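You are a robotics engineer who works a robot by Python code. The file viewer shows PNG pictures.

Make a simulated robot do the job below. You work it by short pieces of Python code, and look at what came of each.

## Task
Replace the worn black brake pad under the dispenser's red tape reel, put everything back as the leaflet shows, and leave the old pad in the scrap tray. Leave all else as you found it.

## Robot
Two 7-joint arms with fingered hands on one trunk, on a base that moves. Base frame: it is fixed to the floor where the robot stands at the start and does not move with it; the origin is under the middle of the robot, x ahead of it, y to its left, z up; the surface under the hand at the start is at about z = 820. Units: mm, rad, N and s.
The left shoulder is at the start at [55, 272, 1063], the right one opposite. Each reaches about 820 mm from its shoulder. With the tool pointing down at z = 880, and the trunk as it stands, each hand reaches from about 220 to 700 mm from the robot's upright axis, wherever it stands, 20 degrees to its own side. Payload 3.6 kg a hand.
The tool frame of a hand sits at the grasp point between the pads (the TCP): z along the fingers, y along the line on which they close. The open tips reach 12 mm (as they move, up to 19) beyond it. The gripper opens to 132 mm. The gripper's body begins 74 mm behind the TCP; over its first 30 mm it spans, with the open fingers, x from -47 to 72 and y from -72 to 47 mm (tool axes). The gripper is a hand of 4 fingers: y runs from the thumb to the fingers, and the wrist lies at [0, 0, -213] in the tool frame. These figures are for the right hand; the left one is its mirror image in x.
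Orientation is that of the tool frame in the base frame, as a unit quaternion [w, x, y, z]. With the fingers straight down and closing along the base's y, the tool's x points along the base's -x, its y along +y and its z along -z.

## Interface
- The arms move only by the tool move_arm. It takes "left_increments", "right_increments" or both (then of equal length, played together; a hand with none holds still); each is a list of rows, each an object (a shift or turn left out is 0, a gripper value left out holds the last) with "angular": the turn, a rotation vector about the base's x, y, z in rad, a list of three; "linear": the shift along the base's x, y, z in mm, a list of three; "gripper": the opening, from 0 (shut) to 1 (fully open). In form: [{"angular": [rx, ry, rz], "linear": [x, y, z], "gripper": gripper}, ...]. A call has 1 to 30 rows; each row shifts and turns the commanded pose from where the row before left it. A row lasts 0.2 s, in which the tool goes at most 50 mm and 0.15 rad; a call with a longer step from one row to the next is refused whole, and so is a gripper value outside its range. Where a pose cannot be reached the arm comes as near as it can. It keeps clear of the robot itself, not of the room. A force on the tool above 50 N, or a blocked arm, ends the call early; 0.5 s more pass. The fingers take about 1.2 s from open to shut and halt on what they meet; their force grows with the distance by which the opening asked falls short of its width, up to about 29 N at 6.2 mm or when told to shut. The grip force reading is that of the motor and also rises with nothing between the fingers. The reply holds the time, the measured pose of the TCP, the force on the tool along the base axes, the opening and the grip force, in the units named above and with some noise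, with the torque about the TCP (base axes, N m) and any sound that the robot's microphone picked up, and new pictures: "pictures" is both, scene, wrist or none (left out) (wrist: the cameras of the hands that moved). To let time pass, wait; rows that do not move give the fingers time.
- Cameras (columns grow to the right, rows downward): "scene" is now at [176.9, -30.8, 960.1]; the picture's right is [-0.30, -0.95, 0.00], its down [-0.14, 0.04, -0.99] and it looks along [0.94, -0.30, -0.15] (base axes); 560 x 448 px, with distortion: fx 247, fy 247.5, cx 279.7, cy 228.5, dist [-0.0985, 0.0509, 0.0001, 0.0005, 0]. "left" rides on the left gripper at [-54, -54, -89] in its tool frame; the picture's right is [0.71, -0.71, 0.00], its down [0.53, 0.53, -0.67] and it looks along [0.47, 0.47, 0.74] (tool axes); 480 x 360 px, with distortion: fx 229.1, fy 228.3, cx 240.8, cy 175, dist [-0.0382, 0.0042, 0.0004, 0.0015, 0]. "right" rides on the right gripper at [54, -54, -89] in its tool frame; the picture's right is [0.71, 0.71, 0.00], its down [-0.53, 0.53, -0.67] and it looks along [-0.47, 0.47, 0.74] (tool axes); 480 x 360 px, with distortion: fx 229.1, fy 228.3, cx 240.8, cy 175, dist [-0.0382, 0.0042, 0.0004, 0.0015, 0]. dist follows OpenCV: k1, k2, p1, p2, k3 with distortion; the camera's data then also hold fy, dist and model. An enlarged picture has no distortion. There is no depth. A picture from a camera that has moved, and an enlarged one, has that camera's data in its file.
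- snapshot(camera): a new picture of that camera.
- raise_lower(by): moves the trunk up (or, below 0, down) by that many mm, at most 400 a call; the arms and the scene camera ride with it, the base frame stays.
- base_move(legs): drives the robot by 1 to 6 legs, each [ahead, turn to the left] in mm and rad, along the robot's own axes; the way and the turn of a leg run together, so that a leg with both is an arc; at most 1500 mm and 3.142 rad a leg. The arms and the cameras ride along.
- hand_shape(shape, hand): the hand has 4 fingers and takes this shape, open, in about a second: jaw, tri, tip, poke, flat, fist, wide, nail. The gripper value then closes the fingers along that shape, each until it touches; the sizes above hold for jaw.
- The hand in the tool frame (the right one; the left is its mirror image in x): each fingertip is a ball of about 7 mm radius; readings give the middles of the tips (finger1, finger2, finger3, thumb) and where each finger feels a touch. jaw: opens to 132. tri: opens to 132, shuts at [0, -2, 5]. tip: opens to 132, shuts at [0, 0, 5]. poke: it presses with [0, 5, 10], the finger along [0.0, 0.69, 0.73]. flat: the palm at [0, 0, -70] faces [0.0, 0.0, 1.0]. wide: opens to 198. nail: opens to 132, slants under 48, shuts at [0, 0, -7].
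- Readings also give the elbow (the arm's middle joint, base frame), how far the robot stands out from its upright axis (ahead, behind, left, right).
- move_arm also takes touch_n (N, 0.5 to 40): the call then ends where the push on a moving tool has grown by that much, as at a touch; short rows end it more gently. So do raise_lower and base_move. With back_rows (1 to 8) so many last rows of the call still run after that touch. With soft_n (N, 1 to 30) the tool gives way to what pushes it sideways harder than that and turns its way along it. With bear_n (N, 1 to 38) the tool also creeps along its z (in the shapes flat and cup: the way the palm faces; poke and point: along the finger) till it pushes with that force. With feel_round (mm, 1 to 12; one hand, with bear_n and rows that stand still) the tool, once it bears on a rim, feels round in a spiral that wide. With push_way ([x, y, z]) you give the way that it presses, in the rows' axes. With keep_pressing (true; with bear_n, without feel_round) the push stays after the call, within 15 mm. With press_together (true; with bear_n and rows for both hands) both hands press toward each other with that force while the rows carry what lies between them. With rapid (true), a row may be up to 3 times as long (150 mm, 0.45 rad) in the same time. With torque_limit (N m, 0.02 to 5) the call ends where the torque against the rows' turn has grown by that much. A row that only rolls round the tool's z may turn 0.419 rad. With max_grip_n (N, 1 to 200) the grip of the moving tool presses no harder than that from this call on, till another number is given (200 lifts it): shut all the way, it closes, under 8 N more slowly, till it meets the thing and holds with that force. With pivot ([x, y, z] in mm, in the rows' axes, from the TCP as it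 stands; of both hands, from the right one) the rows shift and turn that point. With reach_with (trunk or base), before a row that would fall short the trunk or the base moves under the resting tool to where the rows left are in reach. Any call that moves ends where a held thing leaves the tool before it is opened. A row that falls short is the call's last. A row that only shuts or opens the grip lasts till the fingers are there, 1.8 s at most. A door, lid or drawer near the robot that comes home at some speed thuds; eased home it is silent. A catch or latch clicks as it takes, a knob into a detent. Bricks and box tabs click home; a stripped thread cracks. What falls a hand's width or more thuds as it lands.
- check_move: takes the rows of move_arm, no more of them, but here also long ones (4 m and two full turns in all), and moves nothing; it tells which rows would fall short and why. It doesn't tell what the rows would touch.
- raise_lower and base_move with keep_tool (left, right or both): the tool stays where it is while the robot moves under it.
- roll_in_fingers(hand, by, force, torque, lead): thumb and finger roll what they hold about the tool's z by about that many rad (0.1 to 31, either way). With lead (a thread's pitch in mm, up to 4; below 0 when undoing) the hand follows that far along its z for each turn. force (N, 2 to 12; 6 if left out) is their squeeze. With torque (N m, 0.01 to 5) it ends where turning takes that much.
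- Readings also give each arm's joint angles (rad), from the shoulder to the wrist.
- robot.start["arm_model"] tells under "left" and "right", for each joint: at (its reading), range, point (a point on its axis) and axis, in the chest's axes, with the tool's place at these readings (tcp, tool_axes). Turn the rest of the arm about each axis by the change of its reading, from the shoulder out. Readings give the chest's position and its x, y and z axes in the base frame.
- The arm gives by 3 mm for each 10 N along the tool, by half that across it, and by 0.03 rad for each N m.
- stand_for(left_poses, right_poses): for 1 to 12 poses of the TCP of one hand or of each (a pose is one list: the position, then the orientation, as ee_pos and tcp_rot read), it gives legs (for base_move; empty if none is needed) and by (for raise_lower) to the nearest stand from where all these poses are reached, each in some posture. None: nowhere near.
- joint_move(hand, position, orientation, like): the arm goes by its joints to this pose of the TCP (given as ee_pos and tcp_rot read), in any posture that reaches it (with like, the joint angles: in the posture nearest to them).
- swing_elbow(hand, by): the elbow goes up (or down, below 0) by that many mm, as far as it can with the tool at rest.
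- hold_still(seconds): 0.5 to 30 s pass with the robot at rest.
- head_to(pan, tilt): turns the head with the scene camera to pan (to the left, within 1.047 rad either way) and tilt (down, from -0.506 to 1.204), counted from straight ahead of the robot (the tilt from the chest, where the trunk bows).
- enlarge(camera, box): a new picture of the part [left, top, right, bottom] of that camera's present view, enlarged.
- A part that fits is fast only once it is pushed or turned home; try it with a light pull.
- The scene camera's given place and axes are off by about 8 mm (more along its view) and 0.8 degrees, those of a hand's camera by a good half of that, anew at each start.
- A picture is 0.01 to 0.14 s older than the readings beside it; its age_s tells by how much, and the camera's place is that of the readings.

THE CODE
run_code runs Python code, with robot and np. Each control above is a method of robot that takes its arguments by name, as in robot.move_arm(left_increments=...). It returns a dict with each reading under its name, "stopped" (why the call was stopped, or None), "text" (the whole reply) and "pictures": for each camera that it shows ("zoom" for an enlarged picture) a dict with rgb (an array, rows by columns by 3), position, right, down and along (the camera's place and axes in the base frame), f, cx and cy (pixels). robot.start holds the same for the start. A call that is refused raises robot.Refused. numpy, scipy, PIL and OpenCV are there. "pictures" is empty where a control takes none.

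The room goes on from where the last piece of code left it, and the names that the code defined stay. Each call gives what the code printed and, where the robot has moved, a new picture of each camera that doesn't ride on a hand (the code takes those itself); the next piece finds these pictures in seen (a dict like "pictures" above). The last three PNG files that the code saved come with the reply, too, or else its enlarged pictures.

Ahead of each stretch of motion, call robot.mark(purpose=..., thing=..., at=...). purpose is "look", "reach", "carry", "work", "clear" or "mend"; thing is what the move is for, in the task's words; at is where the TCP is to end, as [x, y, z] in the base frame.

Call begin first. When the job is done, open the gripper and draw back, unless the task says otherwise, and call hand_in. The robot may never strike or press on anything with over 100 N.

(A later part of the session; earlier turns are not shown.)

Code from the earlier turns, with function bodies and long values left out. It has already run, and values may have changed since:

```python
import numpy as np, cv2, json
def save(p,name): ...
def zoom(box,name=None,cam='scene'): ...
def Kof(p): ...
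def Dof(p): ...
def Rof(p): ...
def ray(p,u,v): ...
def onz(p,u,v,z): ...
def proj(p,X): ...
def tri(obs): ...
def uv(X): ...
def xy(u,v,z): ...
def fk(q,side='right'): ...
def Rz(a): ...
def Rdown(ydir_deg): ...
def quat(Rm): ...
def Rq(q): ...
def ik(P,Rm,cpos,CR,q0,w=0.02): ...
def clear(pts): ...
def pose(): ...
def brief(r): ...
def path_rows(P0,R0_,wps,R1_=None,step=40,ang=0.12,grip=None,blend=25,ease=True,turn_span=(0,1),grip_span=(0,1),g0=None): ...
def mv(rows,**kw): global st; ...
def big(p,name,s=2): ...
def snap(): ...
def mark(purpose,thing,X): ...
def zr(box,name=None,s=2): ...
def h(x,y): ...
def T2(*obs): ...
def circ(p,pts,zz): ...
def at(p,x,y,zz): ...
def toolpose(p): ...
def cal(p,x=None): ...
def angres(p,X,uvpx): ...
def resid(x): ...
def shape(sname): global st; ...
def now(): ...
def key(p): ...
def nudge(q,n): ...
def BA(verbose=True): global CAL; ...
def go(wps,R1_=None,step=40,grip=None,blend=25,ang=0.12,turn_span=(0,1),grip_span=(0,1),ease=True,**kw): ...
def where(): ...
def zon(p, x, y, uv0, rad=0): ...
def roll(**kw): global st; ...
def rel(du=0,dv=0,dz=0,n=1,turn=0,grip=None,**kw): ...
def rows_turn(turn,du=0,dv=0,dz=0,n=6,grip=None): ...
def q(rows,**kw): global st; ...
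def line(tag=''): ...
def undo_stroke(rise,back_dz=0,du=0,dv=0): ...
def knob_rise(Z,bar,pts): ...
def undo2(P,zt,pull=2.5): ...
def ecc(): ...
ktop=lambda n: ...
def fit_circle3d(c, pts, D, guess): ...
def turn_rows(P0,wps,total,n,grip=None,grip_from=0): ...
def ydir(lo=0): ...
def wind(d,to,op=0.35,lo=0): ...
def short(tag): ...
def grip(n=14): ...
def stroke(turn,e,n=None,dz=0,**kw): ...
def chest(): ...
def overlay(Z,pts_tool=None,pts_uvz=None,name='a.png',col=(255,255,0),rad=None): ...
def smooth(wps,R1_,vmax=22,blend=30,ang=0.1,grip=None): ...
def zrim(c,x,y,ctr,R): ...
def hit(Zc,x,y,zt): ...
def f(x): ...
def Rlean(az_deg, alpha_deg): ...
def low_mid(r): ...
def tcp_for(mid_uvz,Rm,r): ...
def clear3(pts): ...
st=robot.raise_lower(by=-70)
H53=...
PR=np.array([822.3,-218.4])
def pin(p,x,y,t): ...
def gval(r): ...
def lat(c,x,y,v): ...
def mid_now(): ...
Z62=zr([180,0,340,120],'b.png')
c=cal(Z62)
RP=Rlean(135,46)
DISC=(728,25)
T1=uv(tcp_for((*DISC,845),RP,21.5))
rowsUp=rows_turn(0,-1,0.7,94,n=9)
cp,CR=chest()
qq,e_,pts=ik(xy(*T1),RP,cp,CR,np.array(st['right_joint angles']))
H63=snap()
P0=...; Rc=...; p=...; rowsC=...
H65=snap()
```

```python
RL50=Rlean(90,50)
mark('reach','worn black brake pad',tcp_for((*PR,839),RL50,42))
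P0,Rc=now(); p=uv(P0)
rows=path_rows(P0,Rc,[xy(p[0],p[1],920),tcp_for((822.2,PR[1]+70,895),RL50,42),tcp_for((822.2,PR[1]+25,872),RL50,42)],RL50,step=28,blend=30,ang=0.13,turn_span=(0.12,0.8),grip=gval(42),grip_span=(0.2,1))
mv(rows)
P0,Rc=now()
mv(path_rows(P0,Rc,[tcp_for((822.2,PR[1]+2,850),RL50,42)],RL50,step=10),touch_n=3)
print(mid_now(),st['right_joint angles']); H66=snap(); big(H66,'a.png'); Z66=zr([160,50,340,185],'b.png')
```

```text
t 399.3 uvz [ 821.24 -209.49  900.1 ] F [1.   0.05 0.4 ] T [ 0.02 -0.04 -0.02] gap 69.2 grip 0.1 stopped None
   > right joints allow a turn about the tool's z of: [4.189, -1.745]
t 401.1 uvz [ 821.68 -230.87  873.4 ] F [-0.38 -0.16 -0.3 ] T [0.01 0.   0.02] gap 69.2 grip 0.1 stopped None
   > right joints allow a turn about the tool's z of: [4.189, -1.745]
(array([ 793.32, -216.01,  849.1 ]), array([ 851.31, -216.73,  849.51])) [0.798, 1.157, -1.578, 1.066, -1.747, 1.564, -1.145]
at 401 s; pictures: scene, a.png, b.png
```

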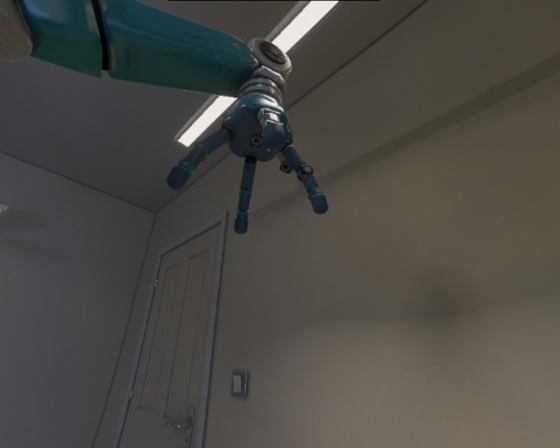

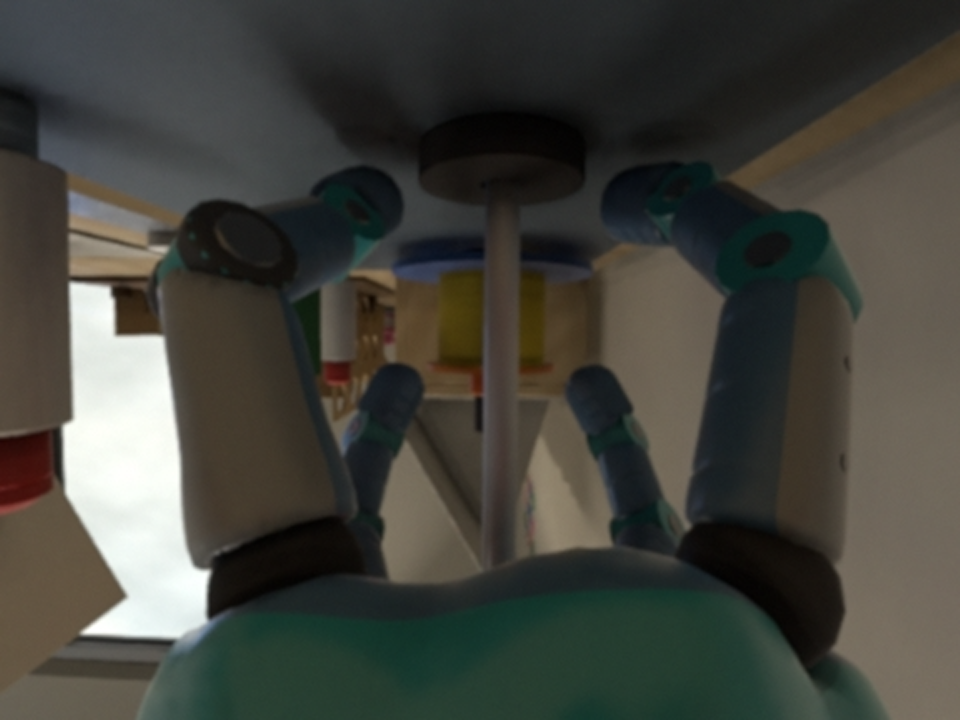

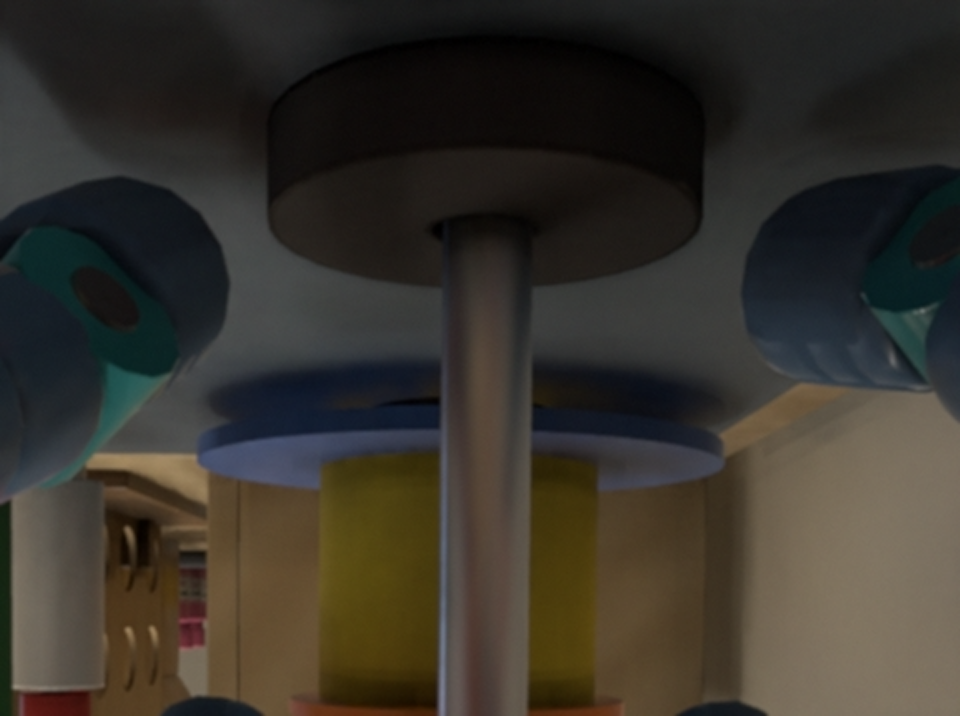

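```python
c=cal(Z66)
for v_ in (-216,-218.4,-221): print(v_,'sides',lat(c,267,200,v_),lat(c,704,200,v_),'post',lat(c,441,400,v_)[0],lat(c,532,400,v_)[0],'top centre',lat(c,486,231,v_)[2],'base',zrim(c,486,37,np.array([822.3,v_]),19),'top edge',zrim(c,486,148,np.array([822.3,v_]),19))
```

```text
-216 sides [ 802.86 -216.    841.83] [ 841.06 -216.    841.62] post 818.1694624577991 826.177975321149 top centre 844.3985726749443 base 836.8 top edge 844.6
-218.4 sides [ 802.52 -218.4   841.  ] [ 841.6  -218.4   840.79] post 818.183273801179 826.3736763375653 top centre 843.6297200071709 base 835.7 top edge 843.7
-221 sides [ 802.16 -221.    840.1 ] [ 842.18 -221.    839.89] post 818.1982360898405 826.5856857720162 top centre 842.7967962837498 base 834.4 top edge 842.7
at 401 s; pictures: none, as the robot has not moved
```

```python
q(rows_turn(0,-0.2,1.1,-2,n=1,grip=gval(39.3)+0.005)+rows_turn(0,0,0,-2,n=1)+rows_turn(0,0,0,-8,n=8),touch_n=2.5); line('down'); print(st['right_fingertips'],mid_now())
Z67=zr([160,50,340,185]); tp=np.array(st['right_fingertips']); overlay(Z67,[tp[3],tp[0]],name='a.png',rad=7)
```

```text
down t 403.4 [ 820.11 -228.58  866.6 ] F [-0.35  0.96  2.4 ] Tz -0.05 gap 63.4 g 0.1 touch [None, None, None, [4.2, -40.8, 11.9]] stopped in row 9 (right hand): the force on the tool changed by as much as was asked; the commanded pose now lies on the row's line, as far along as the tool got ["stopped in row 9 (right hand): the force on the tool changed by as much as was asked; the commanded pose now lies on the row's line, as far along as the tool got"]
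[[38.3, 0.0, 5.8], [-0.3, 39.7, 5.0], [-39.1, -0.4, 5.5], [-0.2, -38.2, 4.7]] (array([ 794.45, -215.97,  842.81]), array([ 848.68, -216.92,  841.78]))
at 403 s; pictures: scene, a.png
```

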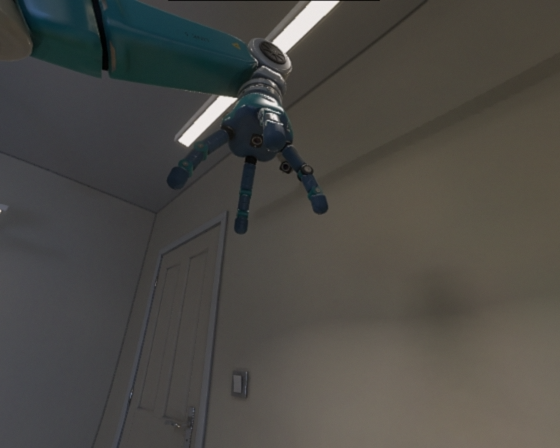

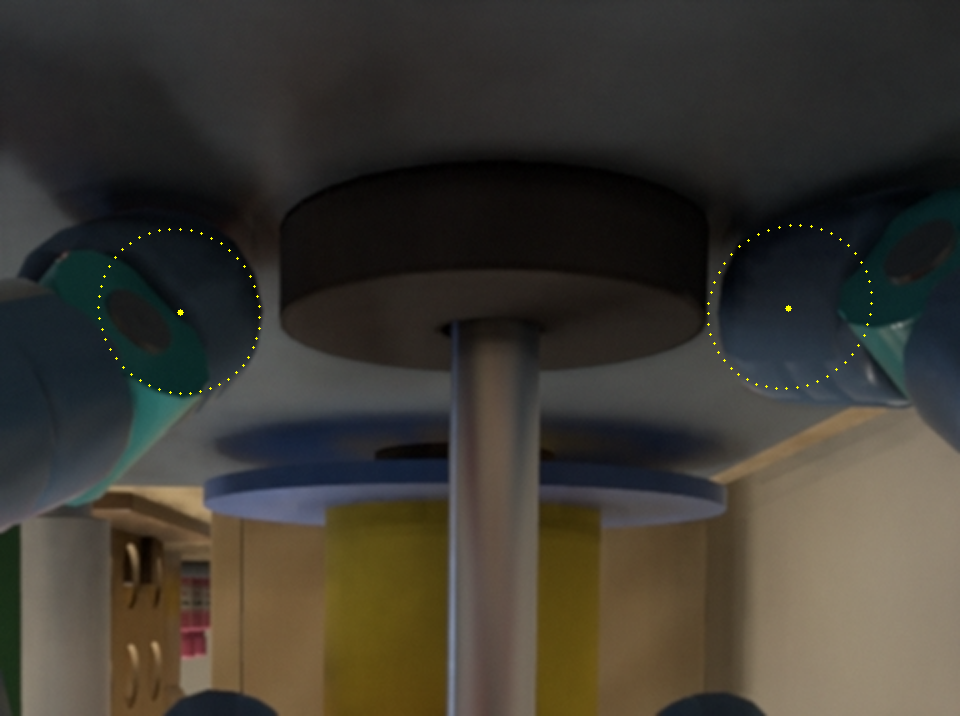

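```python
q(rows_turn(0,0.5,0.3,-0.6,n=1,grip=0.0)+rows_turn(0,0,0.3,-0.6,n=1)+[{}]*11,max_grip_n=5.5); line('grip'); print(st['right_fingertips'],mid_now())
Z68=zr([160,50,340,185]); tp=np.array(st['right_fingertips']); overlay(Z68,[tp[3],tp[0]],name='a.png',rad=7)
```

```text
grip t 406.5 [ 822.43 -228.53  865.8 ] F [-0.16 -0.   -0.01] Tz 0.0 gap 33.5 g 5.4 touch [[31.1, -4.2, 5.0], None, None, [3.6, -30.1, 7.8]] None []
[[34.9, -0.3, 4.7], [0.4, 6.8, 7.1], [-6.7, 0.3, 6.6], [-0.1, -34.3, 5.1]] (array([ 797.77, -216.18,  842.73]), array([ 846.56, -215.52,  842.38]))
at 407 s; pictures: scene, a.png
```

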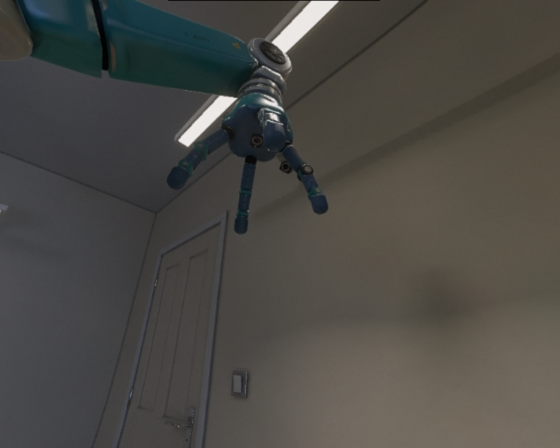

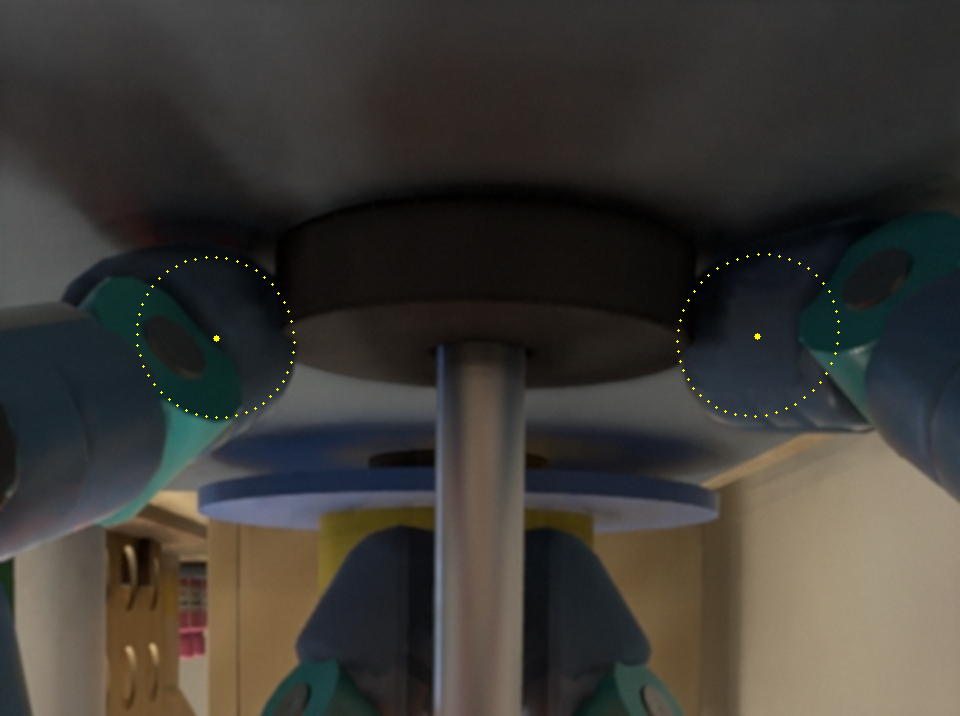

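```python
TRAY=(838,8)
mark('carry','worn black brake pad',xy(*TRAY,860))
q(rows_turn(0,0,0,40,n=8),touch_n=3); line('lift'); print(st['right_fingertips'],mid_now())
Z69=zr([160,50,340,185]); tp=np.array(st['right_fingertips']); overlay(Z69,[tp[3],tp[0]],name='a.png',rad=7)
```

```text
lift t 407.6 [ 821.46 -228.78  870.7 ] F [0.3  0.05 0.9 ] Tz 0.0 gap 22.2 g 0.0 touch None stopped in row 3 (right hand): the held thing left the tool; the commanded pose is now the measured one ['stopped in row 3 (right hand): the held thing left the tool; the commanded pose is now the measured one']
[[24.0, 0.1, 5.6], [0.4, 6.8, 7.1], [-6.7, 0.3, 6.6], [-0.4, -23.5, 5.2]] (array([ 805.79, -223.37,  855.21]), array([ 839.73, -223.36,  854.48]))
at 408 s; pictures: scene, a.png
```

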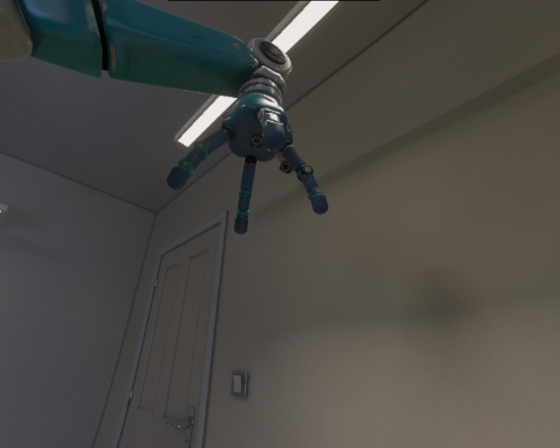

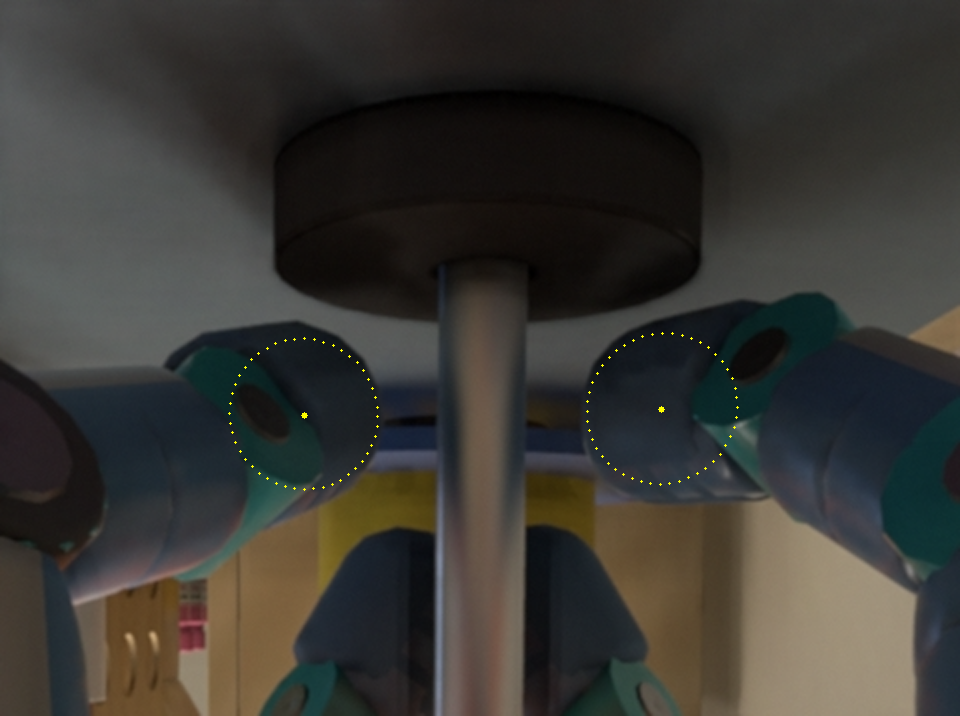

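```python
mark('mend','worn black brake pad',tcp_for((*PR,841),RL50,39))
q(rows_turn(0,0.5,0.8,1,n=1,grip=gval(40))+[{},{}]+rows_turn(0,0,0,-3,n=2)); print(st['right_fingertips'],mid_now())
q([{}]*8,bear_n=12,push_way=[0,0,-1],keep_pressing=True,max_grip_n=25); line('press'); print(st['right_fingertips'],mid_now())
Z70=zr([160,50,340,185]); tp=np.array(st['right_fingertips']); overlay(Z70,[tp[3],tp[0]],name='a.png',rad=7)
```

```text
[[39.5, -0.1, 5.4], [-0.3, 39.2, 5.2], [-39.4, -0.1, 5.5], [-0.1, -39.6, 6.0]] (array([ 793.26, -215.53,  844.75]), array([ 849.19, -215.3 ,  844.91]))
press t 411.4 [ 821.18 -227.61  865.5 ] F [-0.88  0.38  9.6 ] Tz 0.02 gap 63.7 g 0.0 touch [[43.4, -4.0, 9.3], None, None, [3.9, -40.4, 12.2]] None ['right_still pressing with: 12']
[[38.5, -0.2, 4.4], [-0.3, 39.2, 5.2], [-39.4, -0.1, 5.5], [-0.1, -37.4, 4.6]] (array([ 795.41, -213.54,  842.43]), array([ 849.01, -212.96,  841.57]))
at 411 s; pictures: scene, a.png
```

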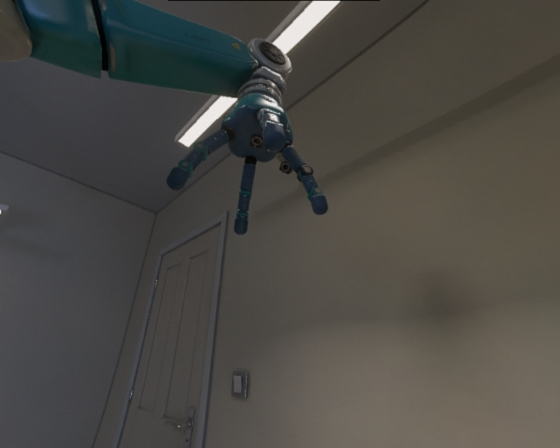

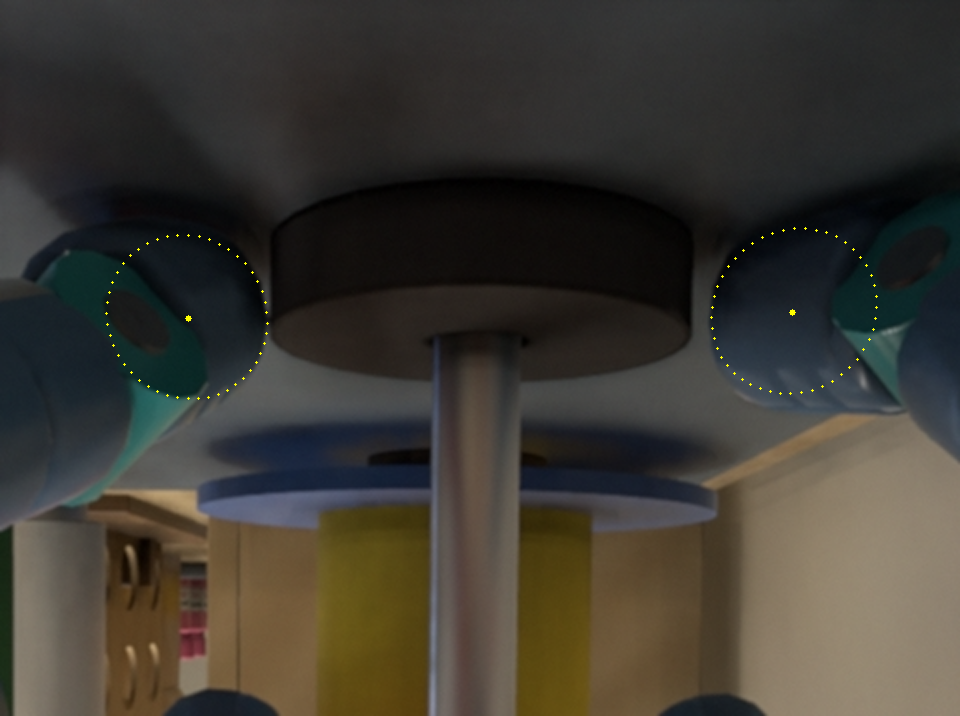

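```python
q(rows_turn(0,0,0.5,0,n=1,grip=gval(32.8))+rows_turn(0,0,0.5,0,n=1)+[{}]*8,max_grip_n=12); line('grip'); print(st['right_fingertips'],mid_now())
Z71=zr([160,50,340,185]); tp=np.array(st['right_fingertips']); overlay(Z71,[tp[3],tp[0]],name='a.png',rad=7)
```

```text
grip t 413.9 [ 822.29 -226.93  861.8 ] F [-0.48  0.21  3.59] Tz -0.02 gap 48.2 g 2.6 touch [[29.5, -2.6, 4.8], None, None, [3.0, -28.9, 5.4]] None []
[[30.8, 0.2, 4.8], [0.7, 21.3, 1.6], [-21.5, -0.3, 2.2], [0.0, -31.0, 4.0]] (array([ 800.46, -215.62,  841.4 ]), array([ 844.3 , -216.51,  841.01]))
at 414 s; pictures: scene, a.png
```

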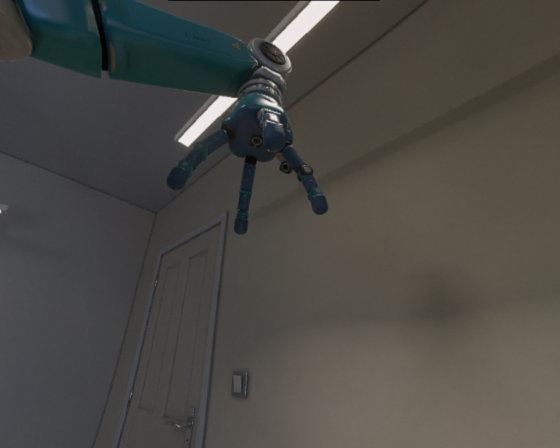

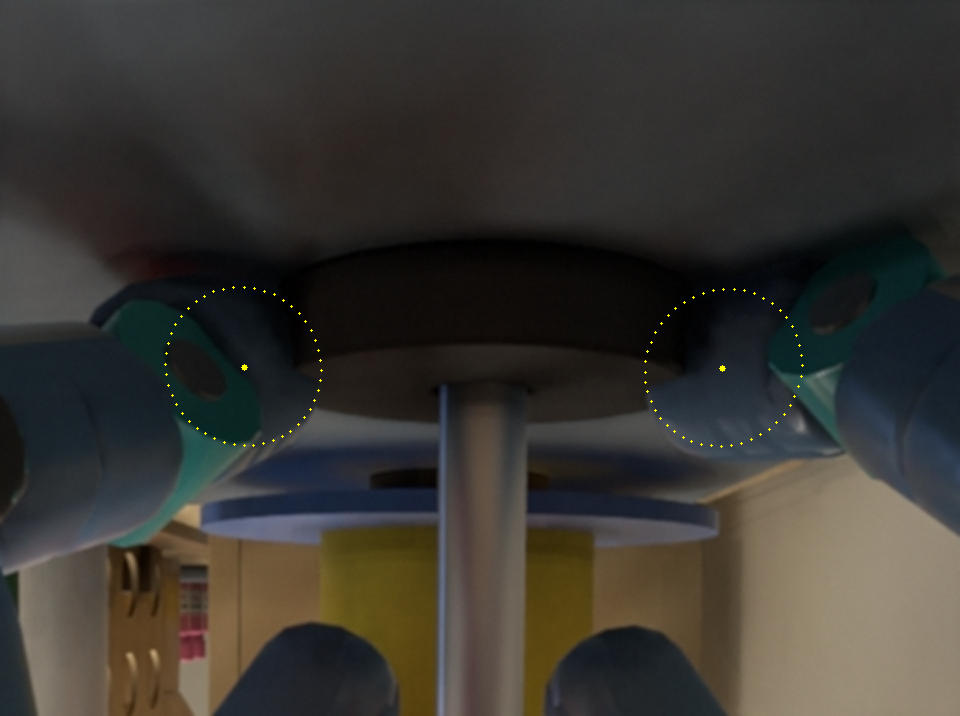

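```python
import inspect
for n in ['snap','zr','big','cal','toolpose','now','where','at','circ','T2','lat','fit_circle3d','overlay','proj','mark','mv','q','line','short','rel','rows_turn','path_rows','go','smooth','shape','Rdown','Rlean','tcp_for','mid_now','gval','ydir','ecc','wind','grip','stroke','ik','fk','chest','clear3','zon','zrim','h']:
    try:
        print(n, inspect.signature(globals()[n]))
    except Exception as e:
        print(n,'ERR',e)
print(st.keys())
print(st['text'])
Z=zr([0,0,480,360],'a0.png')
```

```text
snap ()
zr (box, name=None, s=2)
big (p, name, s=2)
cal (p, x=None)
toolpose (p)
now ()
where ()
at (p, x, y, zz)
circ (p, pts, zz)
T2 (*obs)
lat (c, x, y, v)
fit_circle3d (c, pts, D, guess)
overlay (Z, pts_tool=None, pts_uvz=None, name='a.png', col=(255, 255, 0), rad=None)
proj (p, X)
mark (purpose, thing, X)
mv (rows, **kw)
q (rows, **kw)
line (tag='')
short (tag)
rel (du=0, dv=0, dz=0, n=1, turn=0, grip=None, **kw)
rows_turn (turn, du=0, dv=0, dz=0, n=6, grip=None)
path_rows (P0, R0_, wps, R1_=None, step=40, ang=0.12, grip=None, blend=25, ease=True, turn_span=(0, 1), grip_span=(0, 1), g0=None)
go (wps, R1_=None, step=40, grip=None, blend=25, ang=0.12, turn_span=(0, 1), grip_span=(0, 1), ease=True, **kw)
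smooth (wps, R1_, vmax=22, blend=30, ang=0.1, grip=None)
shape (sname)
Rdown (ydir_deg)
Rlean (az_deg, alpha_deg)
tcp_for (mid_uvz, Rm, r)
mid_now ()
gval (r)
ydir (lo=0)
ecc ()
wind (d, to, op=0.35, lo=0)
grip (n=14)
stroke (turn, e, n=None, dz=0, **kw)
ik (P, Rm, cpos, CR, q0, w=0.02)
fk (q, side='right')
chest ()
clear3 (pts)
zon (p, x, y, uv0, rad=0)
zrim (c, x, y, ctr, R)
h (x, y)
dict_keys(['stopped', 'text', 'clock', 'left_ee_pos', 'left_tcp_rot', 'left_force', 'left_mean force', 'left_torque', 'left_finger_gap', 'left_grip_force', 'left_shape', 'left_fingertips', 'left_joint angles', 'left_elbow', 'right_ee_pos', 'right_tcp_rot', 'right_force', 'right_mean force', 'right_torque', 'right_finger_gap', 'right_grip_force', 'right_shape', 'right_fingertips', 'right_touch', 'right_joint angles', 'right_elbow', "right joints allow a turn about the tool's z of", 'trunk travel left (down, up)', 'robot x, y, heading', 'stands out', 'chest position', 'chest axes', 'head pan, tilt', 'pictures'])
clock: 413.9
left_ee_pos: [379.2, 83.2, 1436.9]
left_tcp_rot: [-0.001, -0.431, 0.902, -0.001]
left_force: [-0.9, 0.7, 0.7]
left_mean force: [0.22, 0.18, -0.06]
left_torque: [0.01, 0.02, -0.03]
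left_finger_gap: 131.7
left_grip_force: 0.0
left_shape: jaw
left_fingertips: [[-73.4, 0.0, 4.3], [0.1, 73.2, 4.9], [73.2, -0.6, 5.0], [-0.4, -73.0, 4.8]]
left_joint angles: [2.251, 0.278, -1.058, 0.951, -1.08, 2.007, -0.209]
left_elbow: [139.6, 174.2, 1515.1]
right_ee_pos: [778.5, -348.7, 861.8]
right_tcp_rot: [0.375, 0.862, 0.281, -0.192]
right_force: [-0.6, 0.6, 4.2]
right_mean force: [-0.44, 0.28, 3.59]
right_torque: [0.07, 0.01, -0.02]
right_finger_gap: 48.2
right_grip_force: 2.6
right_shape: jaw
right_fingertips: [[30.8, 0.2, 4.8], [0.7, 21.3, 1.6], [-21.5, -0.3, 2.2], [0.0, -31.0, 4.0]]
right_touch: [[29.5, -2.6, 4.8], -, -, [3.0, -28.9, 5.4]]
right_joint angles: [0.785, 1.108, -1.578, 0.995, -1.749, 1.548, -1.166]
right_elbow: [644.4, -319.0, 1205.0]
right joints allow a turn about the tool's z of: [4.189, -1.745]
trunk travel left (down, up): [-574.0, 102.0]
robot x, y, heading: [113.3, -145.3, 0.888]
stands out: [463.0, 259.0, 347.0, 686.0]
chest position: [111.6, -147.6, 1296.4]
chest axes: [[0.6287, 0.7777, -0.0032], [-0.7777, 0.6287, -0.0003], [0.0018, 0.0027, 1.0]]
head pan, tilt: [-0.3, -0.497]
at 414 s; pictures: a0.png
```

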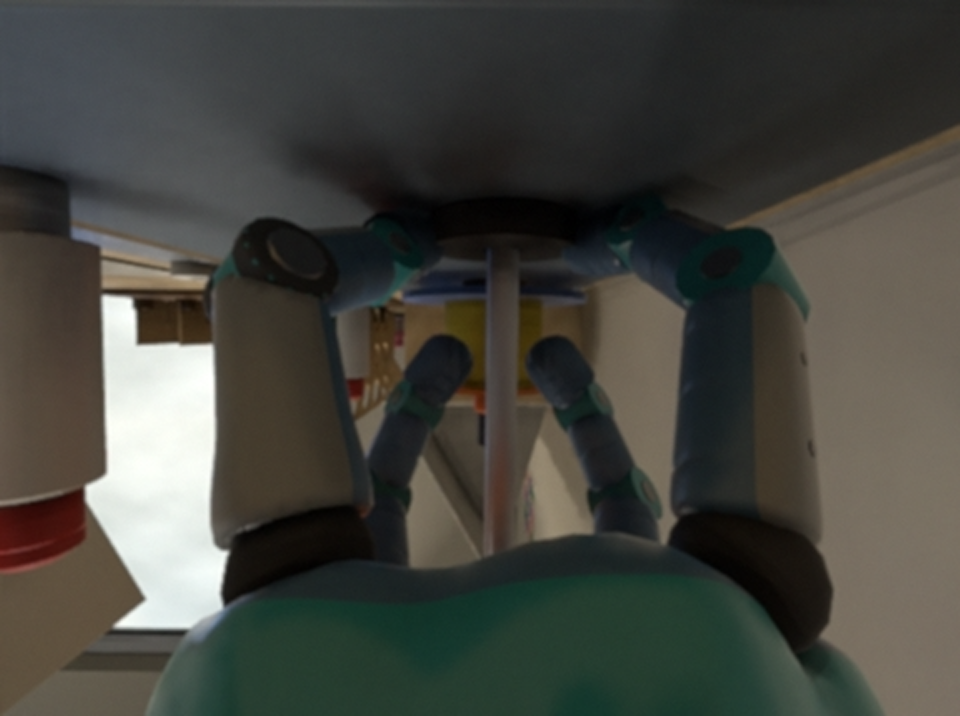

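```python
Z0=zr([160,70,350,160],'a0.png')
mark('carry','old brake pad',[822.3,-226.9,990])
rows=[{'linear':[0,0,d]} for d in [0.8,1,1,1.2,1.5,1.5,2,2,2]]
mv(rows)
line('lift')
print(st['right_fingertips'],st['right_touch'],st['right_grip_force'],mid_now())
Z1=zr([160,70,350,160],'a1.png')
```

```text
t 416.2 uvz [ 822.95 -226.63  873.7 ] F [ 0.1   0.02 -0.3 ] T [ 0.02  0.01 -0.02] gap 51.4 grip 1.4 stopped None
   > right_touch: [[27.7, -4.7, 4.8], -, -, [3.5, -28.5, 5.7]]
   > right joints allow a turn about the tool's z of: [4.189, -1.745]
lift t 416.2 [ 822.95 -226.63  873.7 ] F [ 0.1   0.02 -0.3 ] Tz -0.02 gap 51.4 g 1.4 touch [[27.7, -4.7, 4.8], None, None, [3.5, -28.5, 5.7]] None []
[[31.3, -0.3, 5.2], [0.1, 30.7, 3.9], [-29.8, 0.3, 4.2], [0.2, -32.0, 4.6]] [[27.7, -4.7, 4.8], None, None, [3.5, -28.5, 5.7]] 1.4 (array([ 800.48, -216.24,  852.87]), array([ 844.88, -217.09,  852.75]))
at 416 s; pictures: scene, a0.png, a1.png
```

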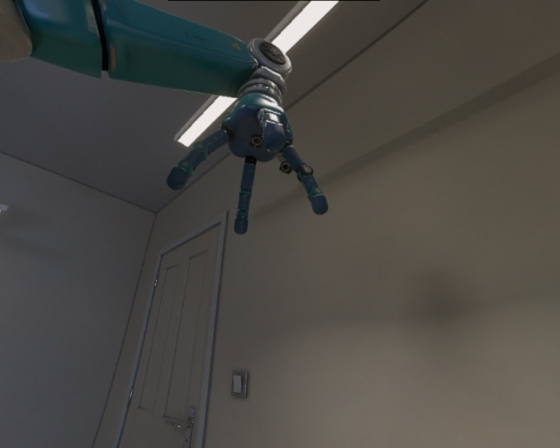

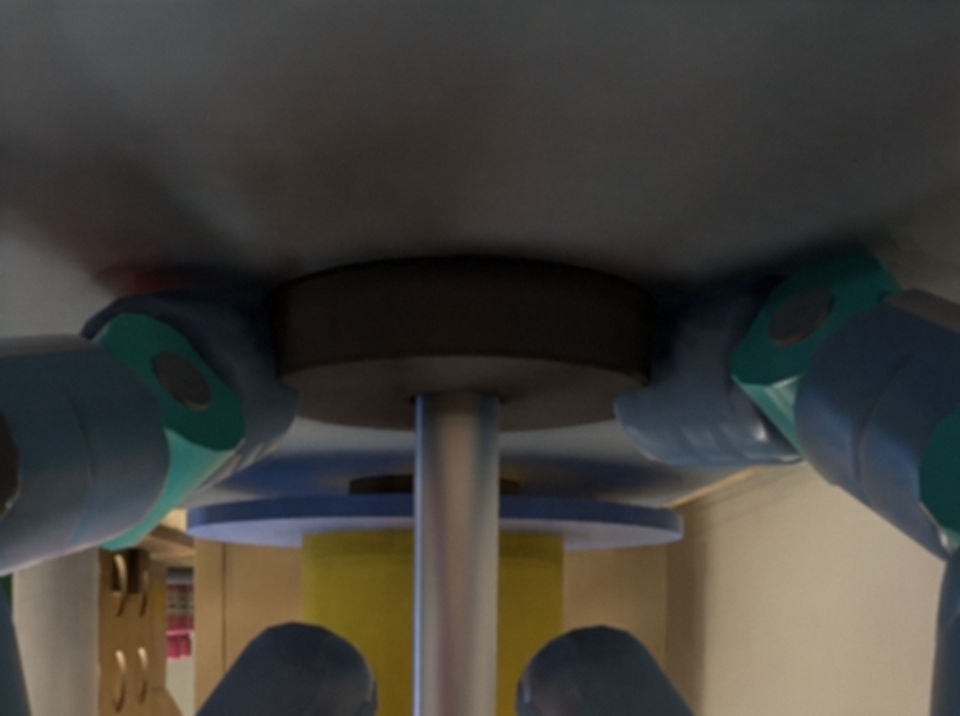

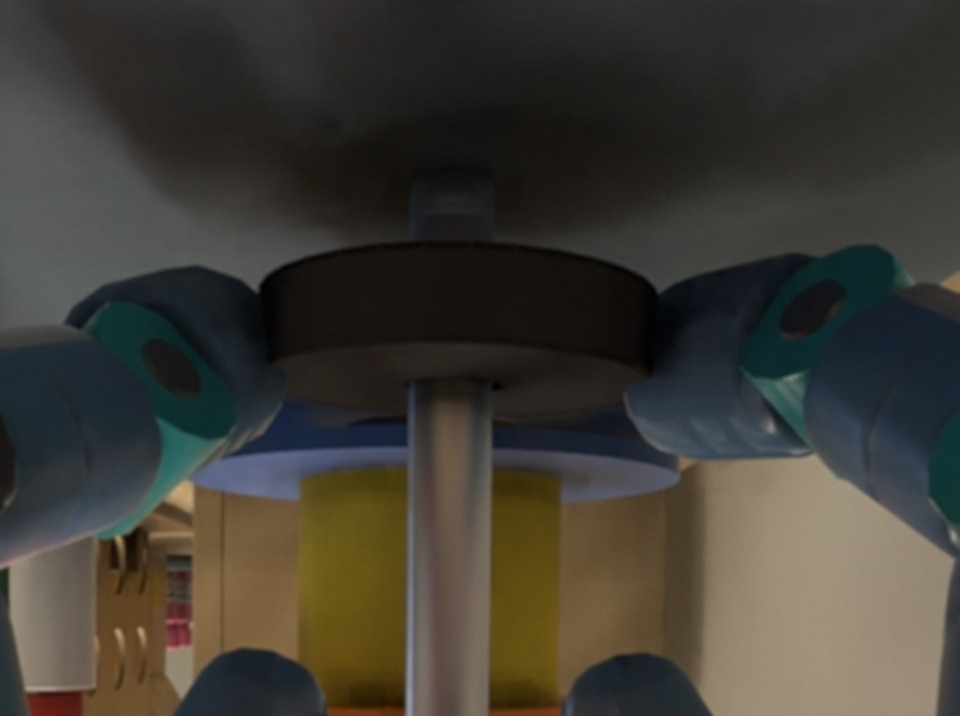

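```python
ds=[2,3,4,5]+[6]*12+[5,3]
print(sum(ds))
mv([{'linear':[0,0,d]} for d in ds])
line('lift')
print(st['right_fingertips'],st['right_touch'],st['right_grip_force'],mid_now())
Z1=zr([160,70,350,160],'a1.png')
Z2=zr([0,0,480,360],'a2.png')
```

```text
94
t 420.2 uvz [ 822.36 -226.72  966.6 ] F [-0.7  -0.71 -0.3 ] T [-0.01 -0.01 -0.03] gap 50.9 grip 0.5 stopped None
   > right_touch: [[29.6, -3.5, 6.1], -, -, [3.8, -28.2, 5.5]]
   > right joints allow a turn about the tool's z of: [4.014, -1.92]
lift t 420.2 [ 822.36 -226.72  966.6 ] F [-0.7  -0.71 -0.3 ] Tz -0.03 gap 50.9 g 0.5 touch [[29.6, -3.5, 6.1], None, None, [3.8, -28.2, 5.5]] None []
[[33.0, -0.7, 5.0], [-0.2, 31.7, 5.1], [-31.4, -0.2, 5.0], [-0.4, -33.6, 5.1]] [[29.6, -3.5, 6.1], None, None, [3.8, -28.2, 5.5]] 0.5 (array([ 799.52, -216.35,  945.68]), array([ 846.4 , -216.2 ,  945.47]))
at 420 s; pictures: scene, a1.png, a2.png
```

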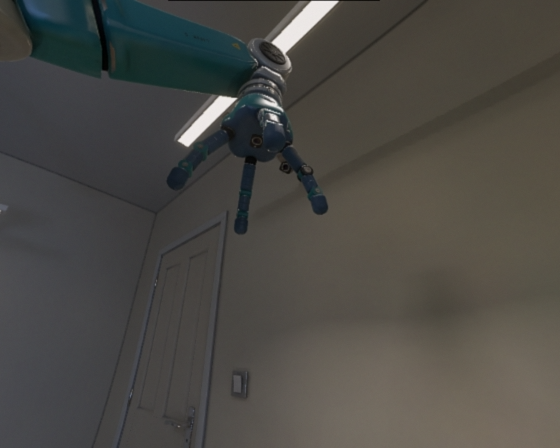

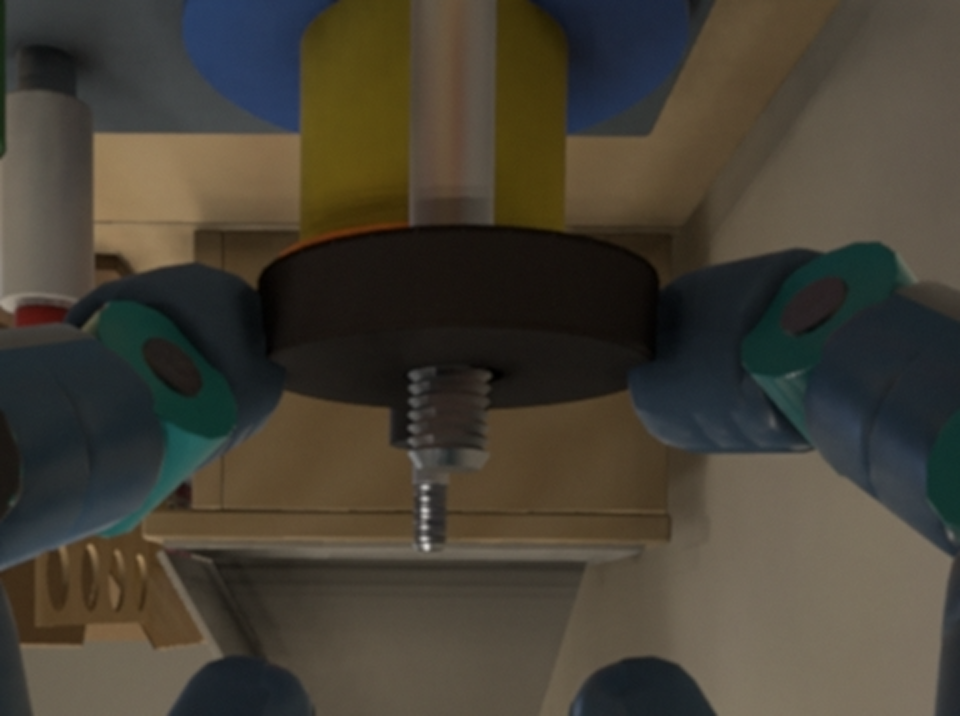

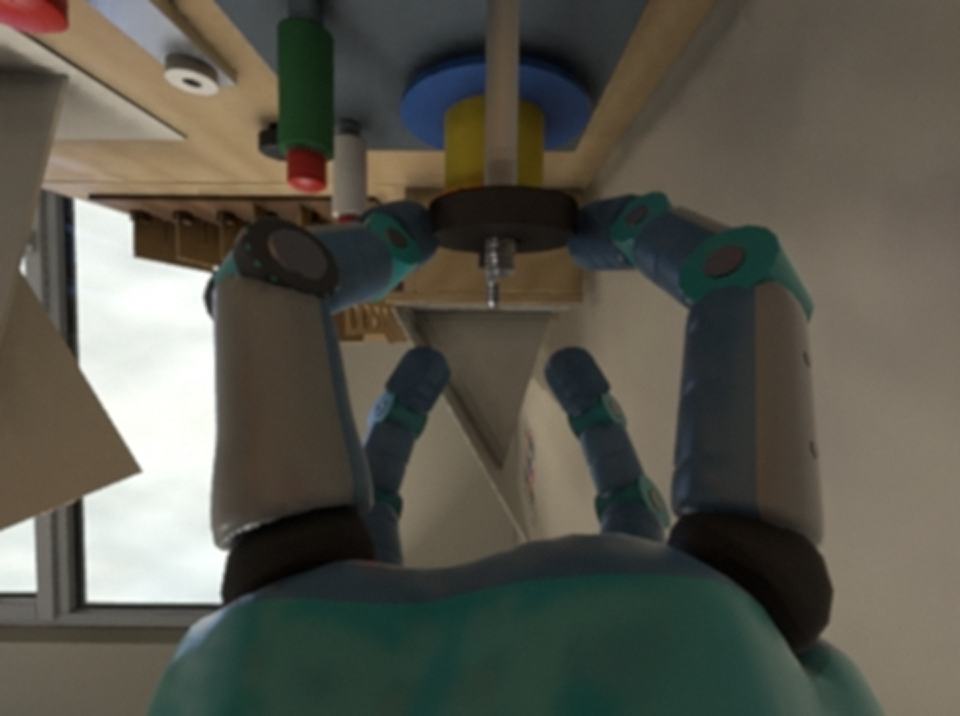

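```python
c=cal(Z1)
print(lat(c,460,326,-218+19),lat(c,460,226,-218+19))
mv([{'gripper':gval(28.5)},{},{},{}],max_grip_n=4)
line('firm')
print(st['right_fingertips'],st['right_touch'],st['right_grip_force'],mid_now())
Z1=zr([160,70,350,160],'a1.png')
```

```text
[ 822.99 -199.    947.05] [ 822.93 -199.    939.18]
t 421.1 uvz [ 822.17 -226.85  966.9 ] F [ 0.5  -0.63  0.2 ] T [ 0.02 -0.02  0.02] gap 47.8 grip 3.8 stopped None
   > left_mean force: [-0.07, 0.13, -0.18]
   > right_mean force: [-0.04, -0.12, 0.04]
   > right_touch: [[29.5, -3.6, 5.3], -, -, [3.0, -27.6, 4.5]]
   > right joints allow a turn about the tool's z of: [4.014, -1.92]
firm t 421.1 [ 822.17 -226.85  966.9 ] F [-0.02 -0.12  0.04] Tz 0.02 gap 47.8 g 3.8 touch [[29.5, -3.6, 5.3], None, None, [3.0, -27.6, 4.5]] None []
[[31.0, -0.1, 4.4], [-0.4, 26.0, 3.6], [-24.8, -0.4, 3.3], [0.4, -31.3, 4.7]] [[29.5, -3.6, 5.3], None, None, [3.0, -27.6, 4.5]] 3.8 (array([ 801.52, -216.78,  947.11]), array([ 845.22, -216.96,  947.62]))
at 421 s; pictures: scene, a1.png
```

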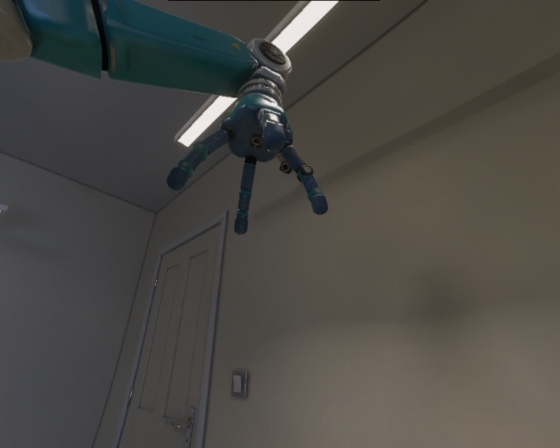

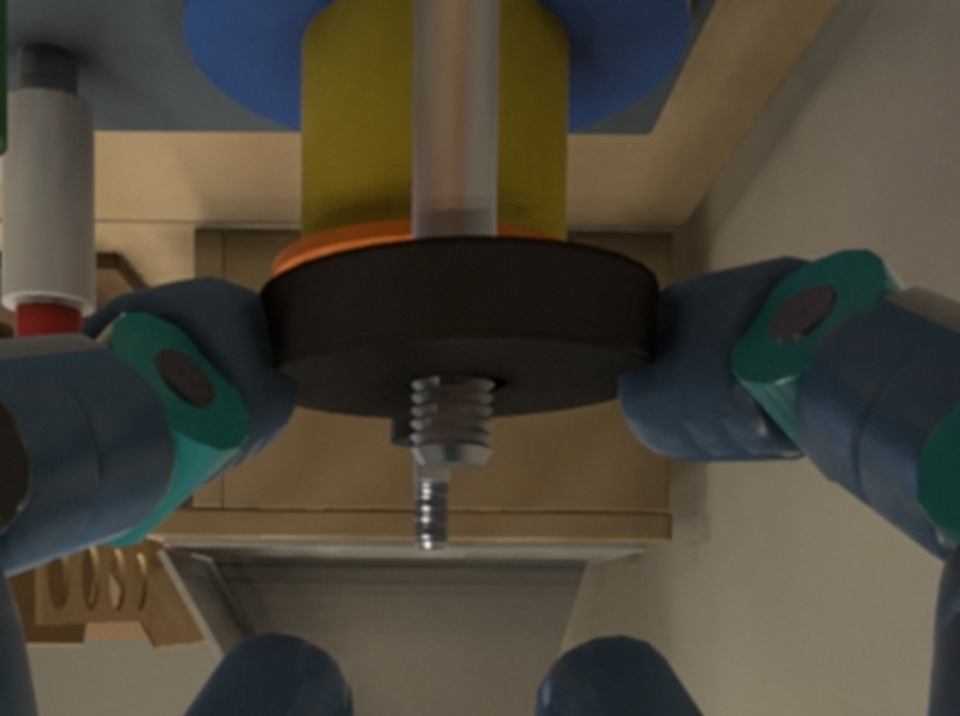

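```python
print(now())
RT=Rlean(95,20)
P0=np.array(st['right_ee_pos'])
from scipy.spatial.transform import Rotation as Rot
up=[{'linear':[0,0,d]} for d in [2,3,4,5,6,6]]
P1=P0+np.array([0,0,26])
rows=path_rows(P1,RL50,[xy(825,-190,1000),xy(836,-40,950),xy(838,-2,900)],RT,step=22,ang=0.06,blend=40,turn_span=(0.1,0.95))
print(len(rows)); 
r=robot.check_move(right_increments=(up+rows)[:30]); print(r['text'])
for x in rows: print(np.round(x['linear'],1),np.round(np.linalg.norm(x.get('angular',[0,0,0])),3))
```

```text
(array([ 779.43, -349.59,  967.29]), array([[ 0.77,  0.63, -0.12],
       [ 0.34, -0.56, -0.76],
       [-0.54,  0.54, -0.64]]))
13
every row is in reach
right fingertips at the last pose, as now bent (base frame): [[851.0, -112.0, 888.0], [845.0, -148.0, 903.0], [809.0, -146.0, 903.0], [808.0, -109.0, 888.0]]
[ 2.4 10.2  2. ] 0.0
[ 4.8 20.6  2.8] 0.016
[ 4.7 20.5 -3.1] 0.052
[ 4.5 19.8 -6.7] 0.052
[ 4.5 19.8 -6.7] 0.052
[ 4.5 19.8 -6.7] 0.052
[ 4.5 19.8 -6.7] 0.052
[ 4.5 19.8 -6.7] 0.052
[ 4.4 19.2 -8.1] 0.052
[  3.8  17.2 -12. ] 0.052
[  3.1  14.3 -15.5] 0.052
[  2.6  12.7 -17. ] 0.047
[ 1.3  6.3 -8.5] 0.0
at 421 s; pictures: scene
```

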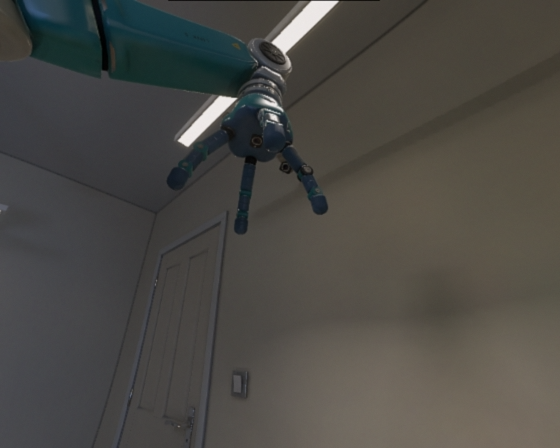

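```python
mark('carry','old brake pad',[838,-2,853])
mv(up+rows)
line('over tray')
print(st['right_fingertips'],st['right_touch'],st['right_grip_force'],mid_now(), st['right_elbow'])
Z2=zr([0,0,480,360],'a2.png')
```

```text
t 425.5 uvz [837.12  -3.21 900.6 ] F [0.94 0.45 0.1 ] T [-0.03  0.01 -0.01] gap 48.1 grip 3.9 stopped None
   > right_touch: [[28.6, -3.4, 5.8], -, -, [2.5, -27.9, 4.9]]
   > right joints allow a turn about the tool's z of: [4.363, -1.571]
over tray t 425.5 [837.12  -3.21 900.6 ] F [0.94 0.45 0.1 ] Tz -0.01 gap 48.1 g 3.9 touch [[28.6, -3.4, 5.8], None, None, [2.5, -27.9, 4.9]] None []
[[31.0, -0.1, 4.4], [-0.4, 26.0, 3.6], [-24.8, -0.4, 3.3], [0.4, -31.3, 4.7]] [[28.6, -3.4, 5.8], None, None, [2.5, -27.9, 4.9]] 3.9 (array([814.07,  12.33, 887.46]), array([857.62,  15.94, 887.81])) [649.3, -253.9, 1222.4]
at 425 s; pictures: scene, a2.png
```

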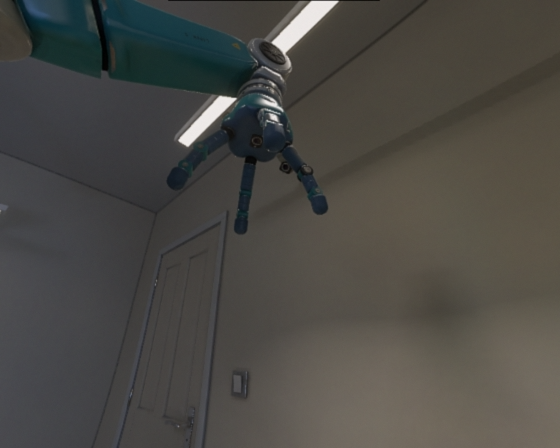

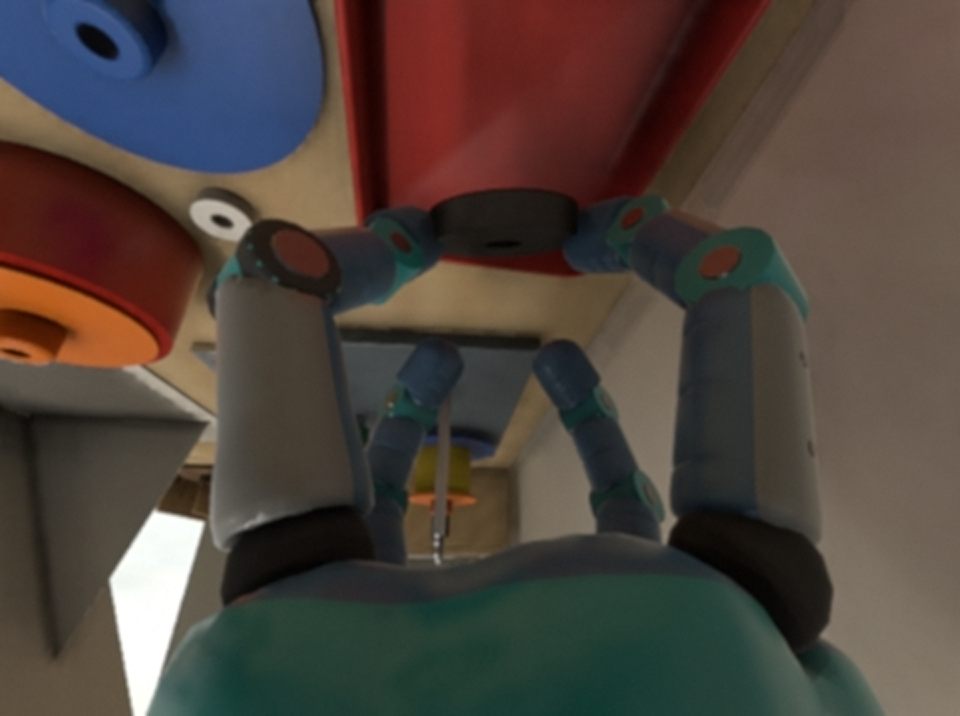

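```python
c=cal(Z2)
for p in [(337,2),(357,215),(768,2),(655,185),(445,262),(570,276)]: print(p,at(c,*p,848))
for p in [(385,2),(387,205),(705,2),(615,190)]: print('floor',p,at(c,*p,823))
P,R=now()
def ray_tool(c,x,y):
    X=np.array(at(c,x,y,800)); Xb=np.array(xy(*X)); o=np.array(c['position'])
    d=Xb-o; return R.T@(o-P), R.T@d/np.linalg.norm(d)
for nm,p in [('kn',(287,258)),('kn',(718,262)),('dj',(400,240)),('dj',(632,217)),('kn low',(275,220)),('kn low',(735,226)),('kn out',(222,290)),('kn out',(812,300))]:
    o,d=ray_tool(c,*p)
    out=[]
    for ax in (0,1):
        t=-o[ax]/d[ax]; X=o+t*d
        out.append(X)
    X=min(out,key=lambda X:np.linalg.norm(X-o))
    print(nm,p,np.round(X,1),np.round(uv(P+R@X),1))
# pad pose in tool
padc=RL50.T@(np.array(xy(822.5,-218,944))-np.array(xy(822.17,-226.85,966.9))); padn=RL50.T@np.array([0,0,1.])
cw=R@padc; nw=R@padn; print(padc,cw,nw, 'lowest',cw[2]-19*np.sqrt(1-nw[2]**2)-4*nw[2])
```

```text
(337, 2) [794.09  44.95 848.  ]
(357, 215) [787.51 -20.95 848.  ]
(768, 2) [891.54  54.35 848.  ]
(655, 185) [888.79   2.56 848.  ]
(445, 262) [819.56 -44.06 848.  ]
(570, 276) [873.74 -48.01 848.  ]
floor (385, 2) [800.9   35.04 823.  ]
floor (387, 205) [793.46 -39.29 823.  ]
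floor (705, 2) [888.97  43.54 823.  ]
floor (615, 190) [887.7  -21.87 823.  ]
kn (287, 258) [  0.  -53.7 -31.5] [795.7  37.6 916.3]
kn (718, 262) [ 51.2   0.  -28.9] [869.7  41.7 914.4]
dj (400, 240) [  0.  -35.7  -1. ] [810.3  16.6 891.9]
dj (632, 217) [42.7  0.   1.6] [865.2  25.3 887.7]
kn low (275, 220) [  0.  -58.6 -24.5] [792.1  38.2 908.6]
kn low (735, 226) [ 56.7   0.  -23.1] [873.5  43.8 907.5]
kn out (222, 290) [  0.  -58.2 -45.5] [791.8  45.  928.5]
kn out (812, 300) [ 57.4  -0.  -46.3] [873.2  52.  929.3]
[ 16.66 -16.19   7.94] [  1.5   19.14 -15.31] [-0.03 -0.5   0.86] lowest -28.346496534417863
at 425 s; pictures: none, as the robot has not moved
```

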